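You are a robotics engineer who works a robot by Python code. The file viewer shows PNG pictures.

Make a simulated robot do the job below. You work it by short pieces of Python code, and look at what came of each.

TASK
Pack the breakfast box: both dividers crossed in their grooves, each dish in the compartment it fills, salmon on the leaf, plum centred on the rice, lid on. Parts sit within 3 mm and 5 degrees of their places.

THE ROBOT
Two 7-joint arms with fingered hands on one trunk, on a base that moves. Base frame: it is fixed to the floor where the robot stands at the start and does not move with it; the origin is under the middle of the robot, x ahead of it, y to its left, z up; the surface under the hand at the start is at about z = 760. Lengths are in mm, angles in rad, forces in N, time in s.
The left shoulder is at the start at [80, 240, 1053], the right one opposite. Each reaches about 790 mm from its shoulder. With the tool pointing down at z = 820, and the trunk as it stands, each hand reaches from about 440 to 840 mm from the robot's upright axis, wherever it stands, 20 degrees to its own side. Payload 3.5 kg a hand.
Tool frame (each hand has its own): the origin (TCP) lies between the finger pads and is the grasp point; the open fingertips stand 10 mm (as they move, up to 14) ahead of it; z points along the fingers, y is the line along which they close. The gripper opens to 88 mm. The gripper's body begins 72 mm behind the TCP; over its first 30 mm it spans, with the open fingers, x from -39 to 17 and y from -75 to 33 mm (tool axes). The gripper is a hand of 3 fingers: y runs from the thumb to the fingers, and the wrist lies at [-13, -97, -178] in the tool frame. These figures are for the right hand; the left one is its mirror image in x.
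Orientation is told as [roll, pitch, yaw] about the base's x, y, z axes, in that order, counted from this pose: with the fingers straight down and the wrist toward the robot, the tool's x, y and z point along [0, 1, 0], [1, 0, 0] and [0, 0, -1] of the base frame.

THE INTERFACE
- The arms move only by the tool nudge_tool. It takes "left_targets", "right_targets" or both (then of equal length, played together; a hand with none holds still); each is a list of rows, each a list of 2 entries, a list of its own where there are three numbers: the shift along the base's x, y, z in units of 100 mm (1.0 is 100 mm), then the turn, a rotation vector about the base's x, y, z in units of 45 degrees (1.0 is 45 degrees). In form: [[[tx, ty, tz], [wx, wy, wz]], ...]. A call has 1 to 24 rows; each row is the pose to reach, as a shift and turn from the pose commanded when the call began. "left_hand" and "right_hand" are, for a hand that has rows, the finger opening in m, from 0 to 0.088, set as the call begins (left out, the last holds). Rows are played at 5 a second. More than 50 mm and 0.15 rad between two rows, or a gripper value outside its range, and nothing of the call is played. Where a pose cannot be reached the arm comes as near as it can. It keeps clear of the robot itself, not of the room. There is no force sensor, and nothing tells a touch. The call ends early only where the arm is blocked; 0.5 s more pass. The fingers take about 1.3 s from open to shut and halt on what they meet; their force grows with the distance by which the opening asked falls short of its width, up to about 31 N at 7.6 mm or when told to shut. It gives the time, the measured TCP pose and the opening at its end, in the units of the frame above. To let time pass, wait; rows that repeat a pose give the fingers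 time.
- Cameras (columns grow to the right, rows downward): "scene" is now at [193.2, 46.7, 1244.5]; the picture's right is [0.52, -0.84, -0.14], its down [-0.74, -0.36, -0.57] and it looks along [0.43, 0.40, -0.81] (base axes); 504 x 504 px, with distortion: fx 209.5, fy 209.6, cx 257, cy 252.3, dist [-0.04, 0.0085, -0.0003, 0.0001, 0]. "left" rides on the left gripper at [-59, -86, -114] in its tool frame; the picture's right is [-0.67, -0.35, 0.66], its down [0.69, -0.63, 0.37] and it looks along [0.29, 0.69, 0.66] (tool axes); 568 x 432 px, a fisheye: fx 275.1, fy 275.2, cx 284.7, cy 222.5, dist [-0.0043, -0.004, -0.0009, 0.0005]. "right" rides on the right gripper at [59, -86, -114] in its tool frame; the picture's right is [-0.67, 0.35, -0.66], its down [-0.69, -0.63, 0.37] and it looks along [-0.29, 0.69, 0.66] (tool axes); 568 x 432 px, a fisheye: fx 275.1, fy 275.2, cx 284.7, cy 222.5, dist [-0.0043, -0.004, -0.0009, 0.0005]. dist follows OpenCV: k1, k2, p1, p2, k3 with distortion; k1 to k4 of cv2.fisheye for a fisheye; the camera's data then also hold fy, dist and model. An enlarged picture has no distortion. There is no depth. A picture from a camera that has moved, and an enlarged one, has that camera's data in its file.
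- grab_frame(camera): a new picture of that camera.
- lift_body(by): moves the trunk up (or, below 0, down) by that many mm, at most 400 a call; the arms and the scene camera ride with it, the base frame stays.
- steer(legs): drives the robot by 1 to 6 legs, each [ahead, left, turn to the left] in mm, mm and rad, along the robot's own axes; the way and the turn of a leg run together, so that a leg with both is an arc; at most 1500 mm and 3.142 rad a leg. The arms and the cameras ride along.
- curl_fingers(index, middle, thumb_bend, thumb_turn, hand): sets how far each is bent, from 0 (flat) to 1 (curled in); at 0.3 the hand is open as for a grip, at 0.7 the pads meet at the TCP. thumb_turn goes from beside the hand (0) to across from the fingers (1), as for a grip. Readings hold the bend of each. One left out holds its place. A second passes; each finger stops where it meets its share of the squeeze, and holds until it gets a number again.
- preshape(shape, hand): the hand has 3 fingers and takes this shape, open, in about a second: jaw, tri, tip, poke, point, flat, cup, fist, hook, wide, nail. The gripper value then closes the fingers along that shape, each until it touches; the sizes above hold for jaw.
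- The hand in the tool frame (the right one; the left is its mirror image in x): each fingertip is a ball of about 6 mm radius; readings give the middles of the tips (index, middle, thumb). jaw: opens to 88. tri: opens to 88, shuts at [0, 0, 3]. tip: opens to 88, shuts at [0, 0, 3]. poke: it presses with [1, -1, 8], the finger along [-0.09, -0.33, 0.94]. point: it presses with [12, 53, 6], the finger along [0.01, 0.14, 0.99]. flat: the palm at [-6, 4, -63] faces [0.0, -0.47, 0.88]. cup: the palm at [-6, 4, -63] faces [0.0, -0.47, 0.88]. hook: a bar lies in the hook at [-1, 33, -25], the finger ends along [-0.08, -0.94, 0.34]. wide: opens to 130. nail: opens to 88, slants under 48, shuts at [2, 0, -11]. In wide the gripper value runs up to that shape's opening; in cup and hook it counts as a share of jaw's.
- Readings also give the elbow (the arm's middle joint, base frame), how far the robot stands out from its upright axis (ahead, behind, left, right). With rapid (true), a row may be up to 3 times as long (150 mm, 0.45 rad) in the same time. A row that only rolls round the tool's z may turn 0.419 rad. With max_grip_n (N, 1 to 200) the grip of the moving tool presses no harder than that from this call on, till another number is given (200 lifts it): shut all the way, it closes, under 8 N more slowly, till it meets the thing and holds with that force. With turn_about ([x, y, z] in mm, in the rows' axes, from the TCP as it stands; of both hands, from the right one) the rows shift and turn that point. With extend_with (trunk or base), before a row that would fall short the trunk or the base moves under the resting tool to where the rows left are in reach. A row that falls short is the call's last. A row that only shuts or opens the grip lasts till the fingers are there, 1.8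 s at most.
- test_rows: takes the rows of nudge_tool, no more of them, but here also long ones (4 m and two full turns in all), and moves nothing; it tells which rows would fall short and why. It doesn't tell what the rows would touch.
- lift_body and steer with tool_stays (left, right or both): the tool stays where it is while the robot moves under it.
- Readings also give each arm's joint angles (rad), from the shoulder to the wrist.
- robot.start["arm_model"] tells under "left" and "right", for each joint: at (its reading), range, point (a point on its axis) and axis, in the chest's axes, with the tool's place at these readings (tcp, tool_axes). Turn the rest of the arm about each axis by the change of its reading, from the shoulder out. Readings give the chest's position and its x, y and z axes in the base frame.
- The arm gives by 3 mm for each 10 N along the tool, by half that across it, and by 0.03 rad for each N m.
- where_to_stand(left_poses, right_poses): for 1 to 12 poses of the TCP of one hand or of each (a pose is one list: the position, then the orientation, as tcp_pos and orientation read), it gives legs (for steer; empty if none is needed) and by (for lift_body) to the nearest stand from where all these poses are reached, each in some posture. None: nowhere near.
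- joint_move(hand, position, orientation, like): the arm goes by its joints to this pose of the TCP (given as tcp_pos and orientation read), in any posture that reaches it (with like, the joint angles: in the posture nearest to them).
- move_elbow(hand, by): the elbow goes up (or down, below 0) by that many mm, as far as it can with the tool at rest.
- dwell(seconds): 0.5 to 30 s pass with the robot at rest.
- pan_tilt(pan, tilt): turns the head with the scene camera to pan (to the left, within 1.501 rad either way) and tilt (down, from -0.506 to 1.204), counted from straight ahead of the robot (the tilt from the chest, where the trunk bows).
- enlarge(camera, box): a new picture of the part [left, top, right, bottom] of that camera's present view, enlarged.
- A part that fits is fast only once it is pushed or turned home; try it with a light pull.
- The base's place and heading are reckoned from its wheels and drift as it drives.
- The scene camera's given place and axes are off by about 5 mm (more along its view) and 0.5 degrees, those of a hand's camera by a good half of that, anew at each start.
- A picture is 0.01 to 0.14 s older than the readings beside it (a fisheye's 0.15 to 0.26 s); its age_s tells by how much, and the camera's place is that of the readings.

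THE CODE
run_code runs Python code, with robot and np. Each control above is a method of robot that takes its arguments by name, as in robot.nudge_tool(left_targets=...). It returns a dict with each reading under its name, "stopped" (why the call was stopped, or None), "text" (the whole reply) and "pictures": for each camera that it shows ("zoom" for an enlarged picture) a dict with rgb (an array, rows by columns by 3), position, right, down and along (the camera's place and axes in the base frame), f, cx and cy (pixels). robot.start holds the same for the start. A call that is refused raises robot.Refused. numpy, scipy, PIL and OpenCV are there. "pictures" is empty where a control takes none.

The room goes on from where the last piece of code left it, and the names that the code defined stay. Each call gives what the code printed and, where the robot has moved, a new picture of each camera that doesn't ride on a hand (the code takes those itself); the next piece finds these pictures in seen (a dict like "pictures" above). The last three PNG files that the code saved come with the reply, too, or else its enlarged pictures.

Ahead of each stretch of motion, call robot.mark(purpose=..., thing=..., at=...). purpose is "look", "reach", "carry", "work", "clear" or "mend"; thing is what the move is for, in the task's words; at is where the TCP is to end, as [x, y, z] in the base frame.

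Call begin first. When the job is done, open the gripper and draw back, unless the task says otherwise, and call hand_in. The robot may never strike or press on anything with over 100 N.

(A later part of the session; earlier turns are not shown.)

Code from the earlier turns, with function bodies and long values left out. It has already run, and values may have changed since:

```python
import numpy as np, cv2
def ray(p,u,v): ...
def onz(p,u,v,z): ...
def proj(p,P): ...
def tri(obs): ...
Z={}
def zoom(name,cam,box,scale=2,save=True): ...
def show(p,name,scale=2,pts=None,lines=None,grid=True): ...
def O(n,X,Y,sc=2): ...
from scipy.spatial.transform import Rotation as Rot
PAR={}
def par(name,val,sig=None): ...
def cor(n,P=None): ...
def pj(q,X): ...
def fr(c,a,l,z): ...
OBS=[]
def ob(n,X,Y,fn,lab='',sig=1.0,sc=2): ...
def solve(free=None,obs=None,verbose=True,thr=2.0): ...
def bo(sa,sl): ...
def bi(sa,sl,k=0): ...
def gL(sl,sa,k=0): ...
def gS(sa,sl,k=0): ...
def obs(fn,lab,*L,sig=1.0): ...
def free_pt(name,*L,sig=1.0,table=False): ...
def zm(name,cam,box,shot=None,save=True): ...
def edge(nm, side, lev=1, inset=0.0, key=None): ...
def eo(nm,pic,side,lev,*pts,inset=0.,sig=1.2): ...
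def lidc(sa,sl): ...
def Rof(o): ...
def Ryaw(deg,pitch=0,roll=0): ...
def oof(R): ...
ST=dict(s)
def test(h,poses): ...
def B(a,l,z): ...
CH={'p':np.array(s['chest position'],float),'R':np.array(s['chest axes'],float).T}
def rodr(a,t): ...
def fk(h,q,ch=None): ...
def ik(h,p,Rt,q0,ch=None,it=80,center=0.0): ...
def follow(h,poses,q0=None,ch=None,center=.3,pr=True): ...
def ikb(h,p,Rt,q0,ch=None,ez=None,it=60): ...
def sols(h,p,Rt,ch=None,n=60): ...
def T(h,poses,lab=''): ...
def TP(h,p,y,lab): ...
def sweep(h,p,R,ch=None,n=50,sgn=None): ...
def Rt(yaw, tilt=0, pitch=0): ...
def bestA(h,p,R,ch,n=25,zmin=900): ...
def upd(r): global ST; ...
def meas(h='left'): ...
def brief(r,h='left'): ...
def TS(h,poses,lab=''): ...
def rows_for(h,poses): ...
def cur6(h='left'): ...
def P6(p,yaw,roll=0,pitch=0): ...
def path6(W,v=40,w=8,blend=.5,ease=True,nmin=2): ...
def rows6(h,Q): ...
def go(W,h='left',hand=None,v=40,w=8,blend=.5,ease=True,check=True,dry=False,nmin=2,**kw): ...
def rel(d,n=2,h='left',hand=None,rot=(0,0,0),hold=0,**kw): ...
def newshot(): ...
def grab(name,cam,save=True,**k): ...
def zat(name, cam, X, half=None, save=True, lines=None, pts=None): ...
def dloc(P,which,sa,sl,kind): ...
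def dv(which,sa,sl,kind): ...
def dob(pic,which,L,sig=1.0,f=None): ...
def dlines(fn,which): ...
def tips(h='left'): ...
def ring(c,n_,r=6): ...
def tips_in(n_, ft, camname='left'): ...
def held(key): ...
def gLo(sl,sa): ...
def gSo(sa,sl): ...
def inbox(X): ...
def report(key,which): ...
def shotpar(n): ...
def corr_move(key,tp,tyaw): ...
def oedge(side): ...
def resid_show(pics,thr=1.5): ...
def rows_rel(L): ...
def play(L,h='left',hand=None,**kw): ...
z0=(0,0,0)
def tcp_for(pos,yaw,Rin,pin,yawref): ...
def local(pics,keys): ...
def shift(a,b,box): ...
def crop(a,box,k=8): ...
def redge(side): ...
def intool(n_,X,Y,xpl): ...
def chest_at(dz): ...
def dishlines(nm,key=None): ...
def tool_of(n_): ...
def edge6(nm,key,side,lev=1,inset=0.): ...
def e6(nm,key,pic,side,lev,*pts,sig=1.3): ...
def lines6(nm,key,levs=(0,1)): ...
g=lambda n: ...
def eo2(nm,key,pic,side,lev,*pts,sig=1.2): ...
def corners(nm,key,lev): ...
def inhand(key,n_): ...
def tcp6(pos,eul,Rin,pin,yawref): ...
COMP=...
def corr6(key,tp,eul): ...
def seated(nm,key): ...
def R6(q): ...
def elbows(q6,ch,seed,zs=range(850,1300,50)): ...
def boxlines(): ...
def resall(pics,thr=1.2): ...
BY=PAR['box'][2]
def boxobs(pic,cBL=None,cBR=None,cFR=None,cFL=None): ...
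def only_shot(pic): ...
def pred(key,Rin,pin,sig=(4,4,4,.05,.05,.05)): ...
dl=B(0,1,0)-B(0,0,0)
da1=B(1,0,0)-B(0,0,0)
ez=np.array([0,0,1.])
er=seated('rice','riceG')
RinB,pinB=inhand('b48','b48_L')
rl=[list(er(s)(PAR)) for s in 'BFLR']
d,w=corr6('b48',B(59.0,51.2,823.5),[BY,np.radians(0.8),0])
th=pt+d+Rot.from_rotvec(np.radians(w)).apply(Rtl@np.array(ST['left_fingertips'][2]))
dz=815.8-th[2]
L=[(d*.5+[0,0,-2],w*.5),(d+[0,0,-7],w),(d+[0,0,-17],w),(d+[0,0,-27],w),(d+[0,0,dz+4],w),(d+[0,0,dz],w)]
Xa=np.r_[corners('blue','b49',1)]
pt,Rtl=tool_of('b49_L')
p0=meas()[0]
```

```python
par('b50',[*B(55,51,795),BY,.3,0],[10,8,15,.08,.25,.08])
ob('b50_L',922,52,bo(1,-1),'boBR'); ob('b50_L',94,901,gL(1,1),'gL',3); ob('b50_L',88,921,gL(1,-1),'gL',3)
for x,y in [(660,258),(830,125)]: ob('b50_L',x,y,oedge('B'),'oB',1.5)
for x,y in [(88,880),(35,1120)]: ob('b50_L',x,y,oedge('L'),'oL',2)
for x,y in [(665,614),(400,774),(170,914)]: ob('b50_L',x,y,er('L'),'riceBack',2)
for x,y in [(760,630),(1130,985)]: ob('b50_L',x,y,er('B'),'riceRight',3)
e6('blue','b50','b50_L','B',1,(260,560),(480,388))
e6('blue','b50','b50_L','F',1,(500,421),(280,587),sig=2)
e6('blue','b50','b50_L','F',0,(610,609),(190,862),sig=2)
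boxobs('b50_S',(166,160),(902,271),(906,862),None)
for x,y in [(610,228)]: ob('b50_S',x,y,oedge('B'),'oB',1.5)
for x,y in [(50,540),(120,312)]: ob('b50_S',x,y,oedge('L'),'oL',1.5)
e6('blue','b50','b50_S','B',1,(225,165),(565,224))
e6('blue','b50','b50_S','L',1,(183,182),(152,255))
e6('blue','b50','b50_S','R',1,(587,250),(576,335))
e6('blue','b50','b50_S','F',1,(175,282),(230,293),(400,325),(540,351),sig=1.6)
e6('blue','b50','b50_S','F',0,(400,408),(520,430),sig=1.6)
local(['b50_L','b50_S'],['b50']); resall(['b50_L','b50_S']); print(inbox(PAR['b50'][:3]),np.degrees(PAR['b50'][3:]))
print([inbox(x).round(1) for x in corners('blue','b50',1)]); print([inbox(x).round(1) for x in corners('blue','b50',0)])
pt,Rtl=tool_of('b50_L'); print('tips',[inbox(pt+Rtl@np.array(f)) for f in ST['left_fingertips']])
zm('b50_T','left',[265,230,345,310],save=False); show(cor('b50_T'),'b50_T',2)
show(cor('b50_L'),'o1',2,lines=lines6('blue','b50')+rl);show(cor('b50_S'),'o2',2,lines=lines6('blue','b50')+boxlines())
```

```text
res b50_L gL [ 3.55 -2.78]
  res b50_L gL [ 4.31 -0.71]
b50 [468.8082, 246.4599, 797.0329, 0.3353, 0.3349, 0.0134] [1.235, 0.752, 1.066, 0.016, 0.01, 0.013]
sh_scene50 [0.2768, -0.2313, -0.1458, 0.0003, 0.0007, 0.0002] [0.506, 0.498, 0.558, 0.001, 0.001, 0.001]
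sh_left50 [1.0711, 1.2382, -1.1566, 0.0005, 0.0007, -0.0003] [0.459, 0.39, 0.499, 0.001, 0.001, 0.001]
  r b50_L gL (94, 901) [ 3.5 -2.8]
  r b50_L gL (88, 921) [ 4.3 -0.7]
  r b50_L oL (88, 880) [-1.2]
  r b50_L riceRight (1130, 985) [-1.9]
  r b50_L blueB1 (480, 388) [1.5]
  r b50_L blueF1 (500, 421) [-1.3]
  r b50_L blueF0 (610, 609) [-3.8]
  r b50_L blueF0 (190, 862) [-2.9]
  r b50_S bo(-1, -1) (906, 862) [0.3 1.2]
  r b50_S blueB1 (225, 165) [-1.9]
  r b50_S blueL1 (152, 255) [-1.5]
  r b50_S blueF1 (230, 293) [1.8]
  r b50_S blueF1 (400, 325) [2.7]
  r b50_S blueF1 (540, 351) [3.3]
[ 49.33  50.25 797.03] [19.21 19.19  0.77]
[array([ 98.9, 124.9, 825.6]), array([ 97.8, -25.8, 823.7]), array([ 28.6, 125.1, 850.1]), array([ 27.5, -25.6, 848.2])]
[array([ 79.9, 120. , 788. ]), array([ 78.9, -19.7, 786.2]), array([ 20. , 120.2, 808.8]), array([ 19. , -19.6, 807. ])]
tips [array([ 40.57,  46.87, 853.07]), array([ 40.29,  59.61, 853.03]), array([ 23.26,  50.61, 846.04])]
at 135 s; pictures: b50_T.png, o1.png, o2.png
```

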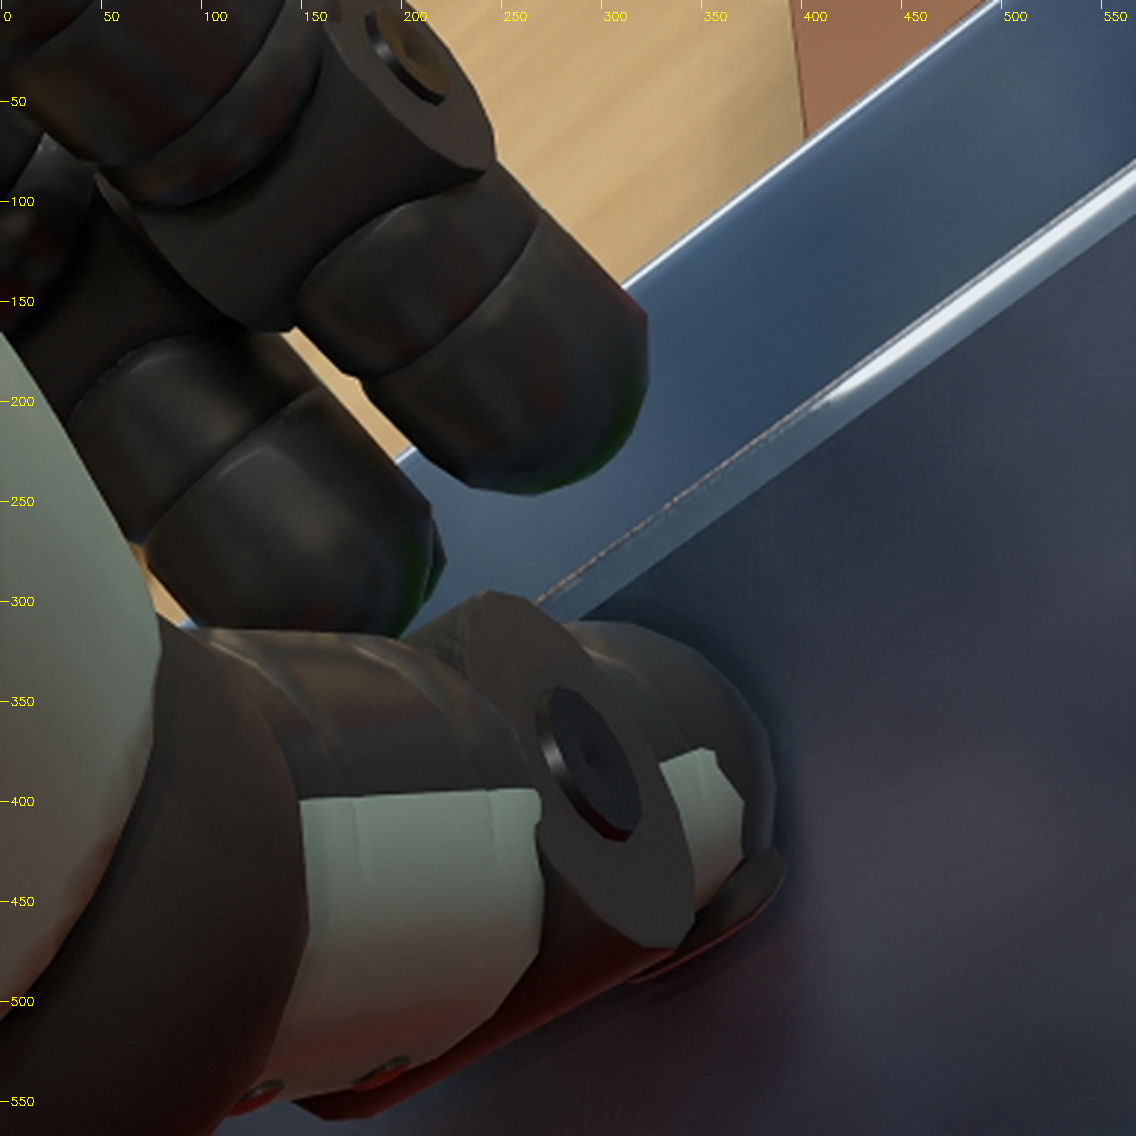

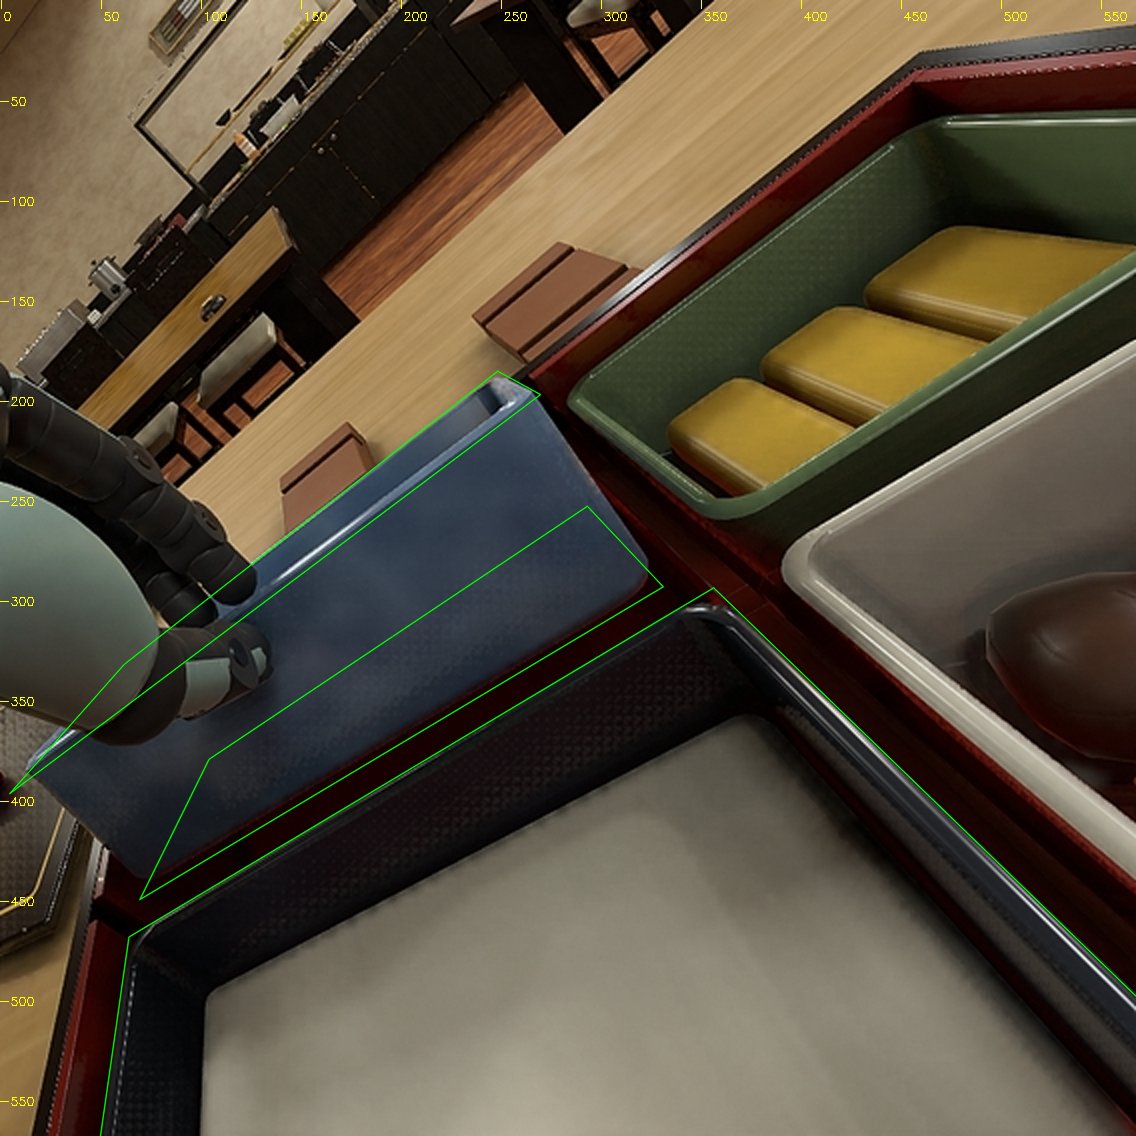

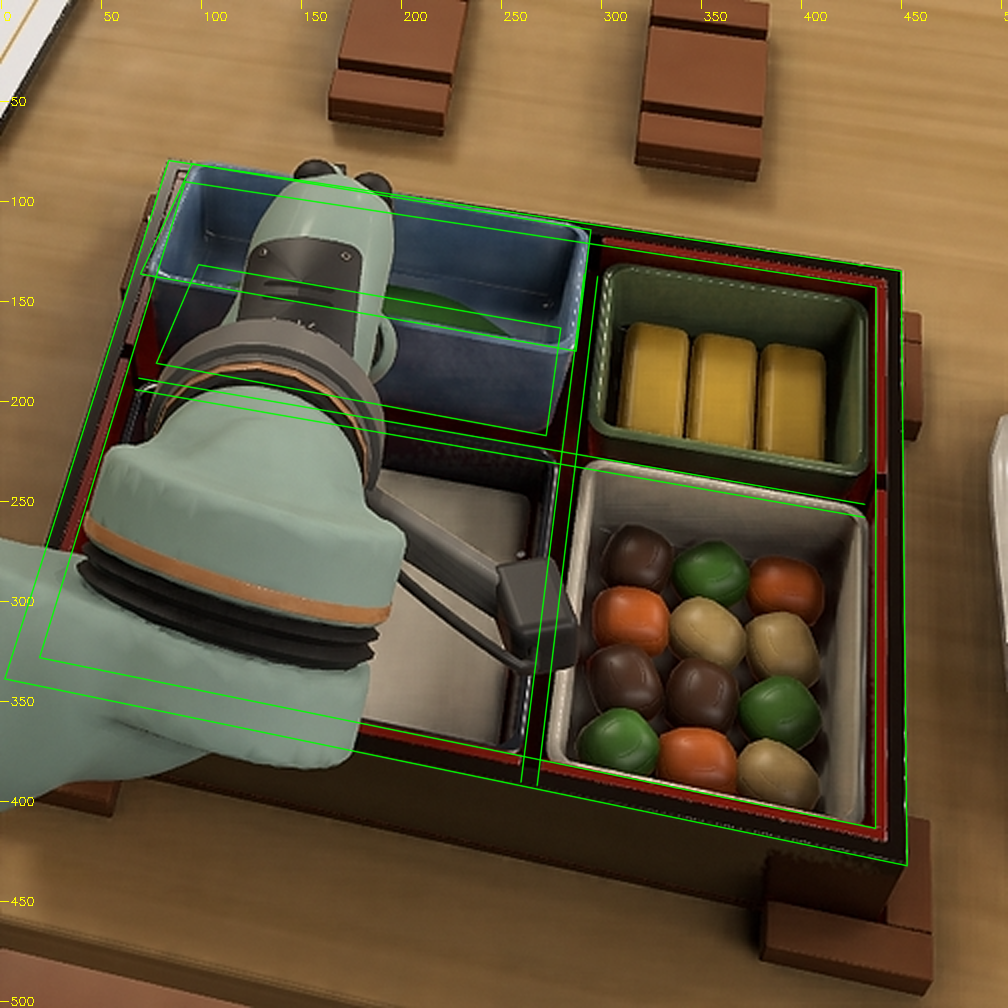

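```python
p0=meas()[0]
robot.mark(purpose='mend',thing='blue dish with the leaf',at=(p0-5.6*da1-28*ez).round().tolist())
r=play([(a_*da1+z_*ez,z0) for a_,z_ in [(-1.5,-5),(-3.3,-11),(-4.5,-17),(-5.2,-23),(-5.6,-28)]]); newshot(); print(ST['left_fingertips'])
zat('b51_L','left',np.r_[Xa,[B(107,-137,815),B(18,137,815),B(18,-28,796)]])
zm('b51_S','scene',[235,255,340,360],save=False); show(cor('b51_S'),'b51_S',2)
```

```text
t 136.8 stopped None pos [446.6, 240.9, 822.8] ori [ -2.18 -28.48  25.95] open 8.3 q [0.143, 0.571, -0.688, 1.969, -0.185, -1.541, 1.869] elb [82.1, 386.2, 944.0] chest [-3.5, -0.3, 1208.9] base [1.5, -4.9, -0.001]
[[-4.8, 10.2, 2.8], [9.0, 10.8, 2.9], [-0.2, -9.9, 1.6]]
at 137 s; pictures: scene, b51_L.png, b51_S.png
```

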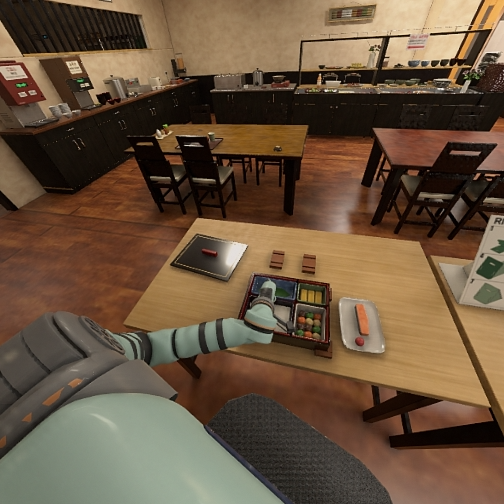

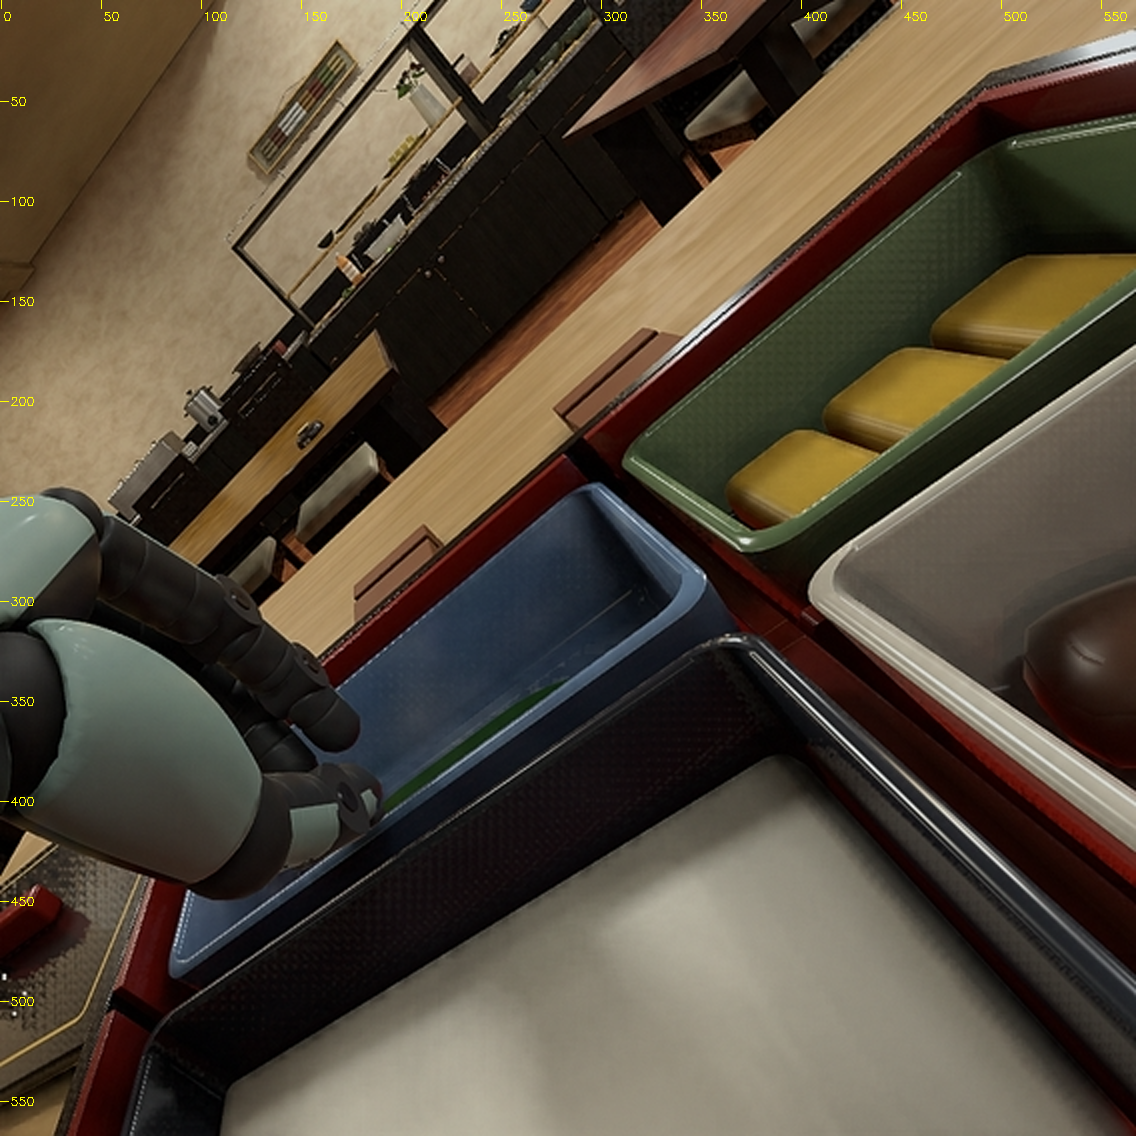

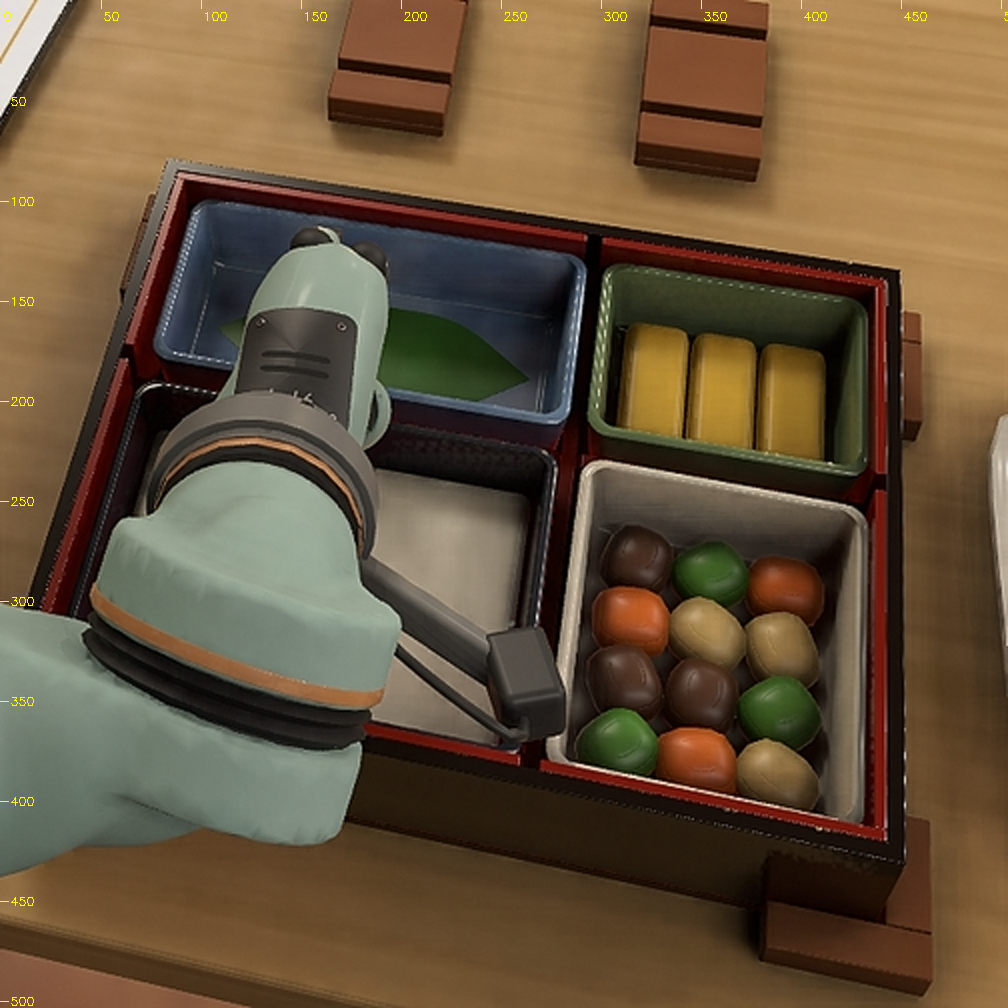

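```python
par('b51',[*B(59.25,51.2,764.1),BY,0,0],[5,5,6,.05,.08,.05])
ob('b51_L',991,72,bo(1,-1),'boBR'); ob('b51_L',118,989,gL(1,1),'gL',3); ob('b51_L',111,1008,gL(1,-1),'gL',3)
for x,y in [(720,304),(900,148),(400,593)]: ob('b51_L',x,y,oedge('B'),'oB',1.5)
for x,y in [(107,990),(59,1120)]: ob('b51_L',x,y,oedge('L'),'oL',2)
for x,y in [(690,650),(440,822),(190,999)]: ob('b51_L',x,y,er('L'),'riceBack',2)
e6('blue','b51','b51_L','B',1,(345,686),(560,498))
e6('blue','b51','b51_L','R',1,(615,492),(698,561),sig=2)
e6('blue','b51','b51_L','F',1,(660,635),(420,810),(230,948),sig=2)
boxobs('b51_S',(166,160),(901,270),(905,862),None)
for x,y in [(610,228)]: ob('b51_S',x,y,oedge('B'),'oB',1.5)
for x,y in [(30,600),(120,312)]: ob('b51_S',x,y,oedge('L'),'oL',1.5)
e6('blue','b51','b51_S','B',1,(225,200),(565,253))
e6('blue','b51','b51_S','L',1,(189,215),(155,335))
e6('blue','b51','b51_S','R',1,(586,280),(572,400))
e6('blue','b51','b51_S','F',1,(180,362),(225,370),(400,400),(540,424),sig=1.6)
local(['b51_L','b51_S'],['b51']); resall(['b51_L','b51_S']); print(inbox(PAR['b51'][:3]),np.degrees(PAR['b51'][3:]))
show(cor('b51_S'),'o2',2,lines=lines6('blue','b51',(1,))+boxlines())
zm('t51_S','scene',[330,290,395,355],save=False); show(cor('t51_S'),'t51_S',2)
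zat('t51_R','right',np.array([[575,-12,775],[440,-65,775]]),half=40)
```

```text
res b51_L gL [ 2.05 -1.8 ]
  res b51_L gL [1.93 0.37]
b51 [480.8798, 248.3897, 763.6245, 0.338, -0.0156, -0.0077] [1.298, 0.736, 0.935, 0.011, 0.011, 0.011]
sh_scene51 [0.3043, 0.0366, -0.1168, -0.0001, 0.0007, -0.0] [0.508, 0.485, 0.55, 0.001, 0.001, 0.001]
sh_left51 [0.4863, -0.8763, -0.5513, 0.001, 0.0004, 0.0001] [0.47, 0.455, 0.479, 0.002, 0.001, 0.001]
  r b51_L gL (118, 989) [ 2.1 -1.8]
  r b51_L gL (111, 1008) [1.9 0.4]
  r b51_L oB (400, 593) [2.8]
  r b51_L oL (107, 990) [-1.4]
  r b51_L riceBack (440, 822) [1.2]
  r b51_L blueR1 (698, 561) [-1.2]
[ 61.36  48.07 763.62] [19.36 -0.89 -0.44]
at 137 s; pictures: o2.png, t51_S.png, t51_R.png
```

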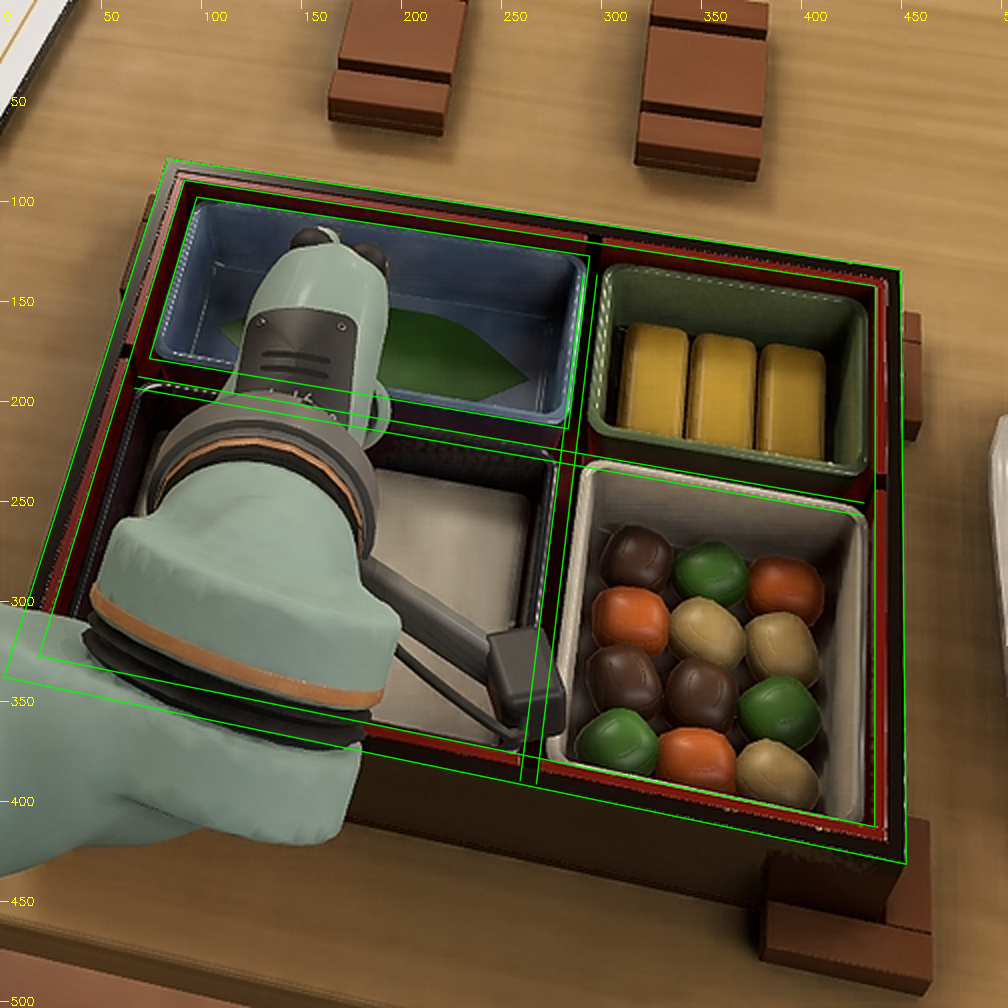

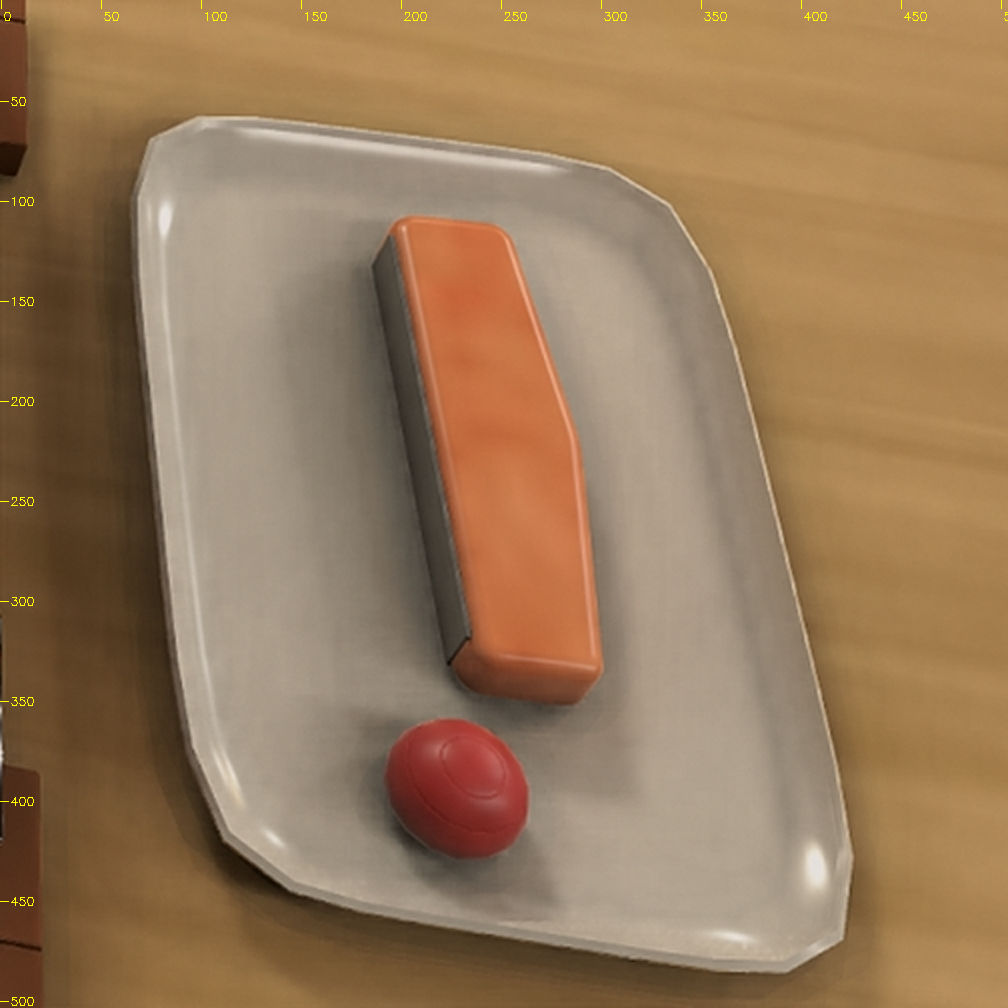

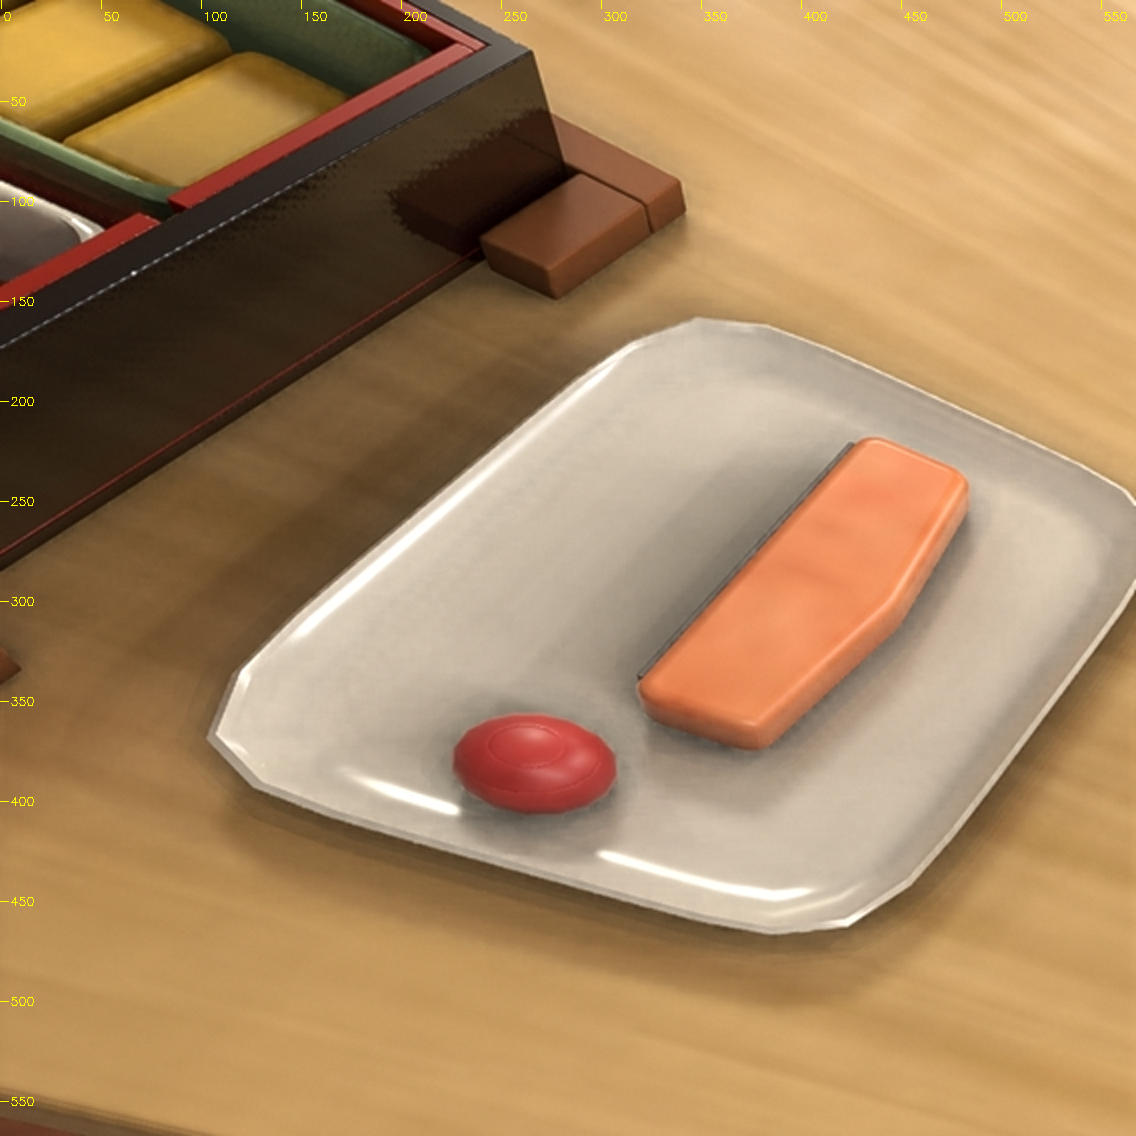

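```python
par('blueF',np.r_[PAR['b51'][:2],BY]); eb=seated('blue','blueF')
OBS[:]=[o for o in OBS if not (o[0] in('b51_L','b51_S') and o[5].startswith('blue'))]
for pic,sd,pts,sg in (('b51_L','B',[(345,686),(560,498)],1.3),('b51_L','R',[(615,492),(698,561)],2),('b51_L','F',[(660,635),(420,810),(230,948)],2),('b51_S','B',[(225,200),(565,253)],1.3),('b51_S','L',[(189,215),(155,335)],1.3),('b51_S','R',[(586,280),(572,400)],1.3),('b51_S','F',[(180,362),(225,370),(400,400),(540,424)],1.6)):
    for x,y in pts: ob(pic,x,y,eb(sd),'bF'+sd,sg)
local(['b51_L','b51_S'],['blueF']); resall(['b51_L','b51_S']); print('blue',inbox(np.r_[PAR['blueF'][:2],0])[:2]-COMP['BL'],np.degrees(PAR['blueF'][2]-BY))
def px(n,x,y): return (cor(n),(x+.5)/2-.5,(y+.5)/2-.5)
def indish(key,X):
    h=PAR[key]
    if len(h)==3: h=np.r_[h[:2],758 if key=='blue2' else 764.1,h[2],0,0]
    return Rot.from_euler('ZYX',h[3:]).inv().apply(X-h[:3])
def rayplane(key,n,x,y,z):
    o,r=ray(*px(n,x,y)); a=indish(key,o); b=indish(key,o+r)-a; return a+b*(z-a[2])/b[2]
for z in (3,4.5):
    print(z,[rayplane(k,n,x,y,z).round(1) for k,n,x,y in [('b49','b49_S',216,294),('b49','b49_S',527,350),('b48','b48_S',245,292),('b48','b48_S',536,358),('blueF','b51_S',529,379),('blue2','b34_S',665,498)]])
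# salmon
for lab,o in dict(farT=[('t51_S',391,236),('t51_R',852,443),('g35_B',625,140)],nearT=[('t51_S',471,637),('t51_R',638,678),('g35_B',1031,211)],farB=[('t51_S',372,266),('g35_B',635,162)],nearB=[('t51_S',449,664),('g35_B',1033,247)],plum=[('t51_S',457,788),('t51_R',535,763)]).items():
    X,res=tri([px(*q) for q in o]); print(lab,X.round(1),np.round(res,1),inbox(X).round(1))
```

```text
res b51_L gL [ 1.89 -1.48]
  res b51_L gL [1.76 0.72]
blueF [479.611, 248.2043, 0.3435] [0.555, 0.449, 0.007]
sh_scene51 [0.3014, 0.056, -0.1152, -0.0001, 0.0007, -0.0001] [0.506, 0.485, 0.548, 0.001, 0.001, 0.001]
sh_left51 [0.54, -0.9951, -0.4469, 0.0009, 0.0005, 0.0003] [0.47, 0.437, 0.471, 0.001, 0.001, 0.001]
  r b51_L gL (118, 989) [ 1.9 -1.5]
  r b51_L gL (111, 1008) [1.8 0.7]
  r b51_L oB (400, 593) [2.8]
  r b51_L oL (107, 990) [-1.4]
  r b51_L riceBack (440, 822) [1.4]
  r b51_L bFB (560, 498) [-2.2]
  r b51_L bFF (420, 810) [1.6]
  r b51_L bFF (230, 948) [1.8]
blue [ 0.85 -2.9 ] 0.30915252264913806
3 [array([ 5.6, 59.2,  3. ]), array([  5.7, -59.3,   3. ]), array([ 8.2, 61.3,  3. ]), array([  7.6, -59. ,   3. ]), array([  5.8, -59.3,   3. ]), array([ 1. , 66.6,  3. ])]
4.5 [array([ 4.5, 59. ,  4.5]), array([  4.6, -59.3,   4.5]), array([ 6.9, 60.9,  4.5]), array([  6.4, -59.1,   4.5]), array([  4.8, -59.3,   4.5]), array([ 0.8, 65.5,  4.5])]
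farT [568.5 -12.4 782.2] [0.7 0.7 0.8] [  57.5 -227.   782.2]
nearT [484.6 -49.1 782.4] [1.  1.2 1. ] [ -33.8 -233.8  782.4]
farB [570.6 -11.8 767.2] [0.9 0.9] [  59.7 -227.1  767.2]
nearB [488.8 -50.3 763.2] [0.1 0.1] [ -30.3 -236.3  763.2]
plum [455.8 -55.8 777.4] [0.4 0.4] [ -63.2 -230.6  777.4]
at 137 s; pictures: none, as the robot has not moved
```

```python
def tri_dish(obs):
    A=np.zeros((3,3)); b=np.zeros(3); rs=[]
    for k,n,x,y in obs:
        o,r=ray(*px(n,x,y)); a=indish(k,o); v=indish(k,o+r)-a; v/=np.linalg.norm(v); M=np.eye(3)-np.outer(v,v); A+=M; b+=M@a; rs.append((a,v))
    X=np.linalg.solve(A,b); return X.round(1),[round(float(np.linalg.norm(np.cross(X-a,v))),1) for a,v in rs]
print('leaf L tip',tri_dish([('b49','b49_S',216,294),('b48','b48_S',245,292),('blue2','b34_S',665,498)]))
print('floor BL',tri_dish([('b49','b49_S',210,229),('blue2','b45_S',459,252),('b47','b47_S',487,257),('blue2','b34_S',714,443)]))
print('floor BR',tri_dish([('blue2','b45_L',686,215),('blue2','b46_L',740,231),('b50','b50_S',549,303)]))
sy=np.arctan2(36.7,83.9); s0=np.array([(568.5+484.6)/2,(-12.4-49.1)/2])
def insal(X): 
    d=np.array(X[:2])-s0; return np.array([d@[np.cos(sy),np.sin(sy)],d@[-np.sin(sy),np.cos(sy)],X[2]])
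for n,z,pts in (('t51_S',782.5,[(415,216),(490,222),(513,240),(578,425),(602,660),(500,655),(590,668)]),('t51_R',782.5,[(880,437),(955,468),(650,700),(750,722),(890,606)]),('t51_S',766,[(480,695),(570,704)]),('t51_R',766,[(660,722),(745,749),(775,744),(900,627),(968,505)])):
    print(n,z,[insal(onz(*px(n,x,y),z)).round(1)[:2].tolist() for x,y in pts])
for n in ('sal23','tray_s','tray_r'): print(n,Z[n]['position'])
show(cor('sal23'),'o1',2); show(cor('tray_r'),'o2',2)
```

```text
leaf L tip (array([-1.1, 58. , 14.1]), [1.1, 0.3, 0.7])
floor BL (array([25.4, 65.5, 14.9]), [1.0, 0.2, 0.5, 0.7])
floor BR (array([ 25.7, -65. ,  14.3]), [0.3, 0.6, 0.7])
t51_S 782.5 [[51.7, -6.6], [52.2, -22.5], [48.2, -26.5], [4.7, -31.3], [-46.7, -25.4], [-48.4, -5.9], [-48.7, -22.8]]
t51_R 782.5 [[50.5, -3.9], [50.7, -21.3], [-51.9, -4.5], [-49.2, -22.3], [-1.6, -29.7]]
t51_S 766 [[-49.5, -6.7], [-49.0, -24.1]]
t51_R 766 [[-50.3, -3.7], [-50.4, -20.5], [-46.3, -24.7], [1.3, -30.0], [50.0, -24.7]]
sal23 [596.8 114.1 930.7]
tray_s [ 193.2   46.7 1244.5]
tray_r [ 351.2 -282.  1152.1]
at 137 s; pictures: o1.png, o2.png
```

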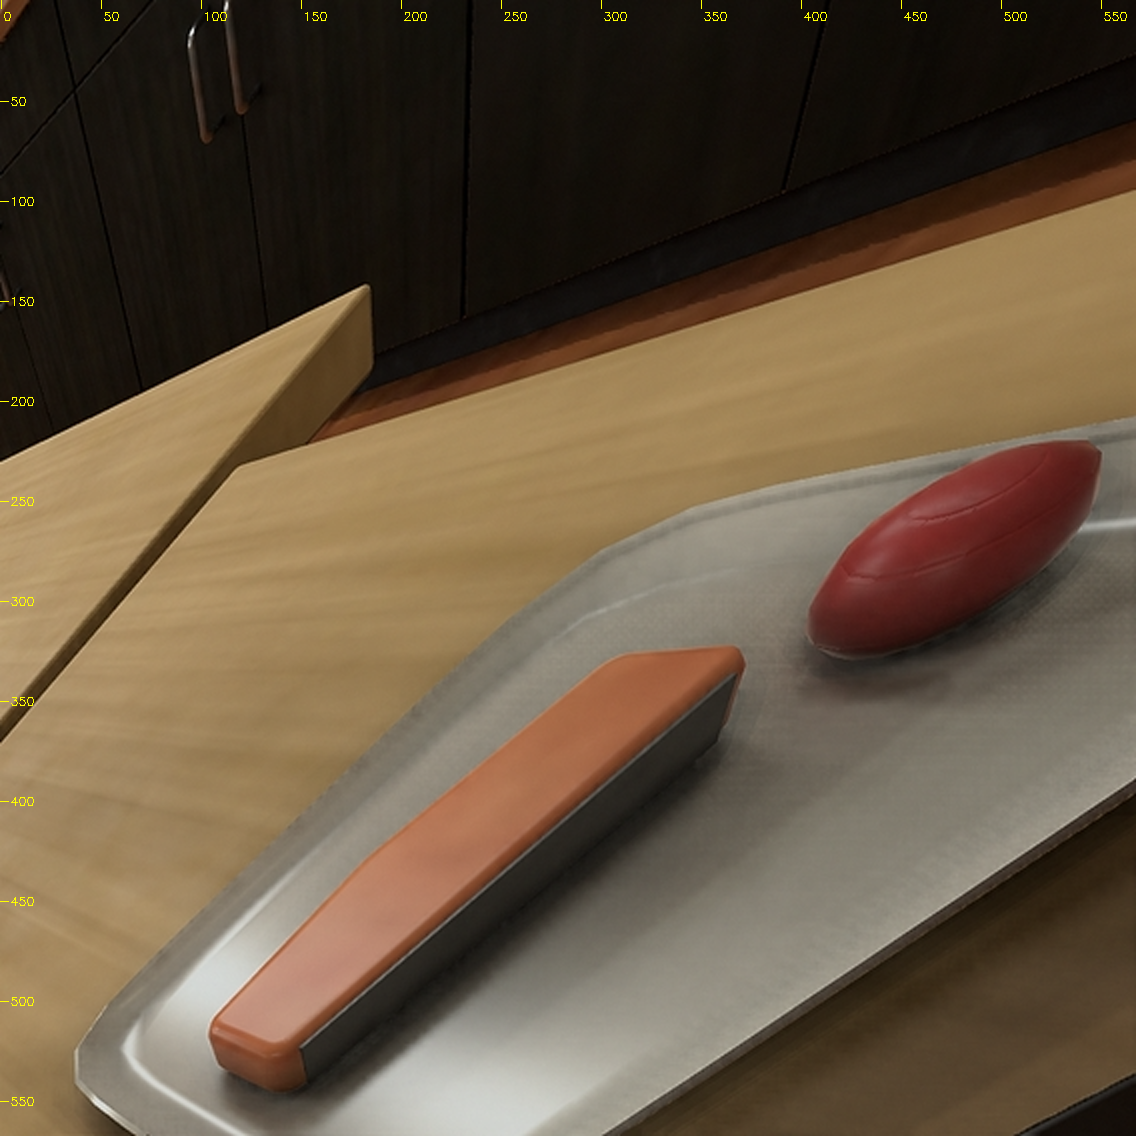

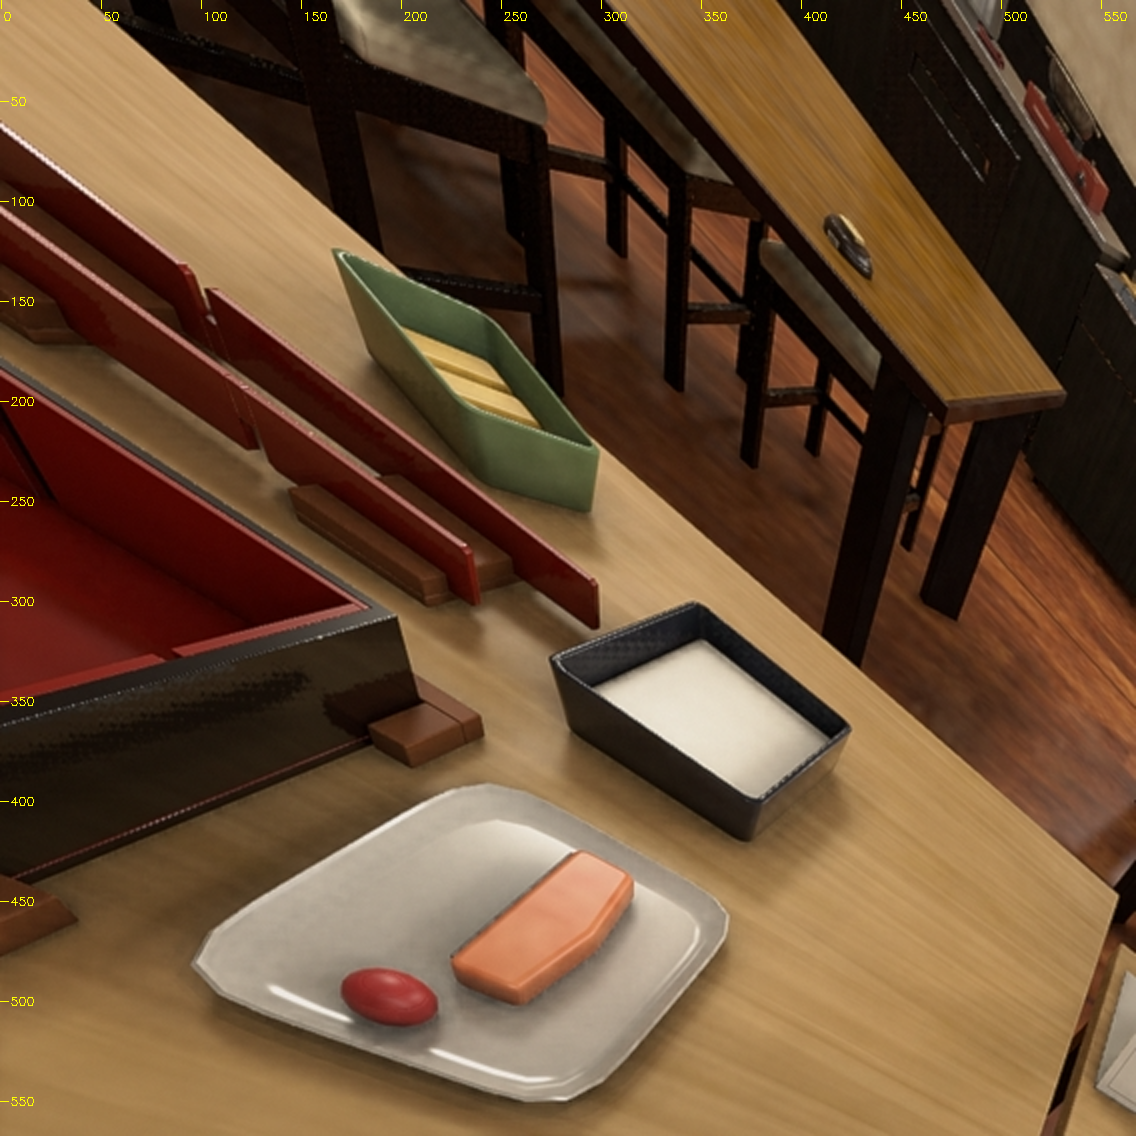

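```python
tipM=np.array([9,5.5,3.])
def pose_tip(X,yaw,roll,pitch,tip):
    q=P6([0,0,0],yaw,roll,pitch); q[:3]=np.array(X)-R6(q)@tip; return q
for roll in (8,-8): print(roll, inbox(B(0,0,0)+R6(P6([0,0,0],20,roll,10))@np.array([0,0,-100.])))
n0=pose_tip(B(64,108,799.5),21,8,10,tipM); n1=pose_tip(B(64,116.4,799.5),21,8,10,tipM); print(n0,n1)
c=cur6(); a=c.copy(); a[2]=845; a[4]=-20; b=n0.copy(); b[2]=838
go([a,b,n0],v=30,w=7,blend=[(.8,.4),(.4,.7)],dry=True)
elbows(n0,CH,ST['left_joint angles'],zs=range(850,1250,50))
cS=np.r_[s0+Rot.from_euler('z',sy).apply([0.3,-14.3,0])[:2],775.]; print('salmon',cS,np.degrees(sy))
gS_=P6(cS+[0,0,-4],np.degrees(sy),0,0); pS=P6(B(59.5,51.2,785),np.degrees(BY)-90,0,0)
for q in (gS_,pS):
    print(q.round(1)); elbows(q,CH,ST['left_joint angles'],zs=range(850,1250,50))
up=gS_.copy(); up[2]=850; c2=cur6(); c2[2]=860
print(robot.test_rows(left_targets=rows6('left',[c2,up,gS_]))['text'])
```

```text
8 [ 17.35 -13.73  97.52]
-8 [17.04 14.11 97.52]
[462.06 295.26 802.15   8.    10.    21.  ] [459.27 303.19 802.15   8.    10.    21.  ]
9 rows every row is in reach
left fingertips at the last pose, as now bent (base frame): [[474.0, 294.0, 797.0], [469.0, 308.0, 799.0], [454.0, 292.0, 802.0]]
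[[446.6 241.  829.3  -2.2 -26.   25.9]
 [447.5 244.  837.7  -1.6 -20.9  25.7]
 [449.6 251.4 842.   -0.2 -14.8  25. ]
 [452.4 261.1 842.3   1.6  -8.8  24.1]
 [455.4 271.8 841.    3.6  -2.9  23.1]
 [458.4 282.5 838.2   5.6   3.   22.2]
 [461.5 293.2 826.2   7.6   8.8  21.2]
 [462.1 295.3 810.3   8.   10.   21. ]
 [462.1 295.3 802.1   8.   10.   21. ]]
    [ 0.32  0.47 -0.27  1.73  0.72 -1.87  1.28] [141. 362. 950.] marg 0.78
    [ 0.44  0.74 -0.57  1.74  0.9  -1.78  1.53] [ 167.  420. 1000.] marg 0.77
    [ 0.6   0.91 -0.86  1.75  1.   -1.64  1.7 ] [ 195.  448. 1050.] marg 0.76
    [ 0.82  1.03 -1.18  1.76  1.05 -1.49  1.83] [ 225.  457. 1100.] marg 0.76
    [ 1.08  1.07 -1.56  1.76  1.08 -1.32  1.96] [ 256.  450. 1150.] marg 0.75
    [ 1.38  1.02 -1.97  1.76  1.08 -1.11  2.11] [ 290.  424. 1200.] marg 0.60
salmon [532.56 -43.73 775.  ] 23.625795177074725
[532.6 -43.7 771.    0.    0.   23.6]
    [ 0.81 -0.26 -0.5   0.81  0.01 -1.51  1.73] [ 229.  119. 1000.] marg 0.14
    [ 1.11 -0.02 -1.29  0.82  0.81 -1.52  2.15] [ 291.  154. 1050.] marg 0.38
    [ 1.35 -0.02 -1.79  0.82  1.22 -1.34  2.31] [ 315.  140. 1100.] marg 0.38
    [ 1.62 -0.17 -2.42  0.81  1.74 -0.98  2.34] [ 310.   89. 1150.] marg 0.14
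[478.1 250.7 785.    0.    0.  -70.6]
    [ 0.42  0.34  0.08  1.35  1.49 -1.81 -0.67] [171. 331. 950.] marg 0.74
    [ 0.48  0.69 -0.41  1.35  1.73 -1.36 -0.69] [ 180.  410. 1000.] marg 1.10
    [ 0.62  0.89 -0.79  1.36  1.91 -1.06 -0.76] [ 202.  443. 1050.] marg 0.95
    [ 0.83  1.01 -1.2   1.37  2.15 -0.79 -0.91] [ 229.  453. 1100.] marg 0.72
    [ 1.11  1.04 -1.68  1.37  2.56 -0.56 -1.22] [ 263.  444. 1150.] marg 0.30
every row is in reach
left fingertips at the last pose, as now bent (base frame): [[545.0, -44.0, 768.0], [539.0, -31.0, 768.0], [525.0, -48.0, 769.0]]
at 137 s; pictures: scene
```

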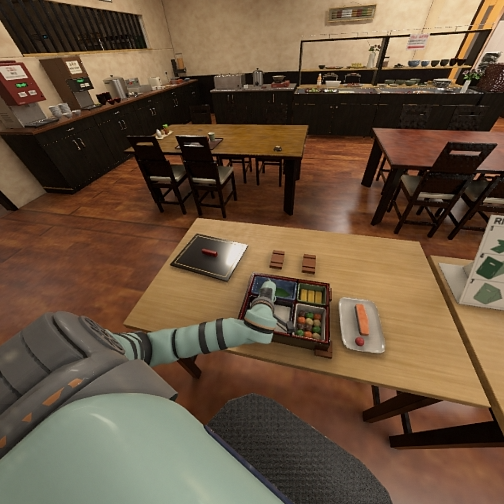

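```python
tipM=np.array([9,7,3.])
n0=pose_tip(B(65,108.5,799.5),21,8,10,tipM); b=n0.copy(); b[2]=838
robot.mark(purpose='mend',thing='blue dish with the leaf',at=n0[:3].round().tolist())
r=go([a,b,n0],v=30,w=7,blend=[(.8,.4),(.4,.7)],hand=2); newshot(); print(ST['left_fingertips'])
zat('n52_L','left',np.array([B(22,128,806),B(98,128,815),B(98,40,815),B(22,40,806)]))
zm('n52_S','scene',[235,255,340,360],save=False); show(cor('n52_S'),'n52_S',2)
```

```text
9 rows; err [ 2.24 -0.54  0.99  0.19 -0.15  0.03]
t 139.0 stopped None pos [463.7, 295.0, 803.4] ori [ 8.19  9.85 21.03] open 2.0 q [0.351, 0.56, -0.353, 1.745, 0.787, -1.869, 1.37] elb [148.4, 385.6, 963.4] chest [-3.3, -0.4, 1208.4] base [1.5, -4.9, -0.001]
[[-5.9, 6.5, 4.1], [8.9, 6.8, 3.4], [-0.3, -7.9, 1.7]]
at 139 s; pictures: scene, n52_L.png, n52_S.png
```

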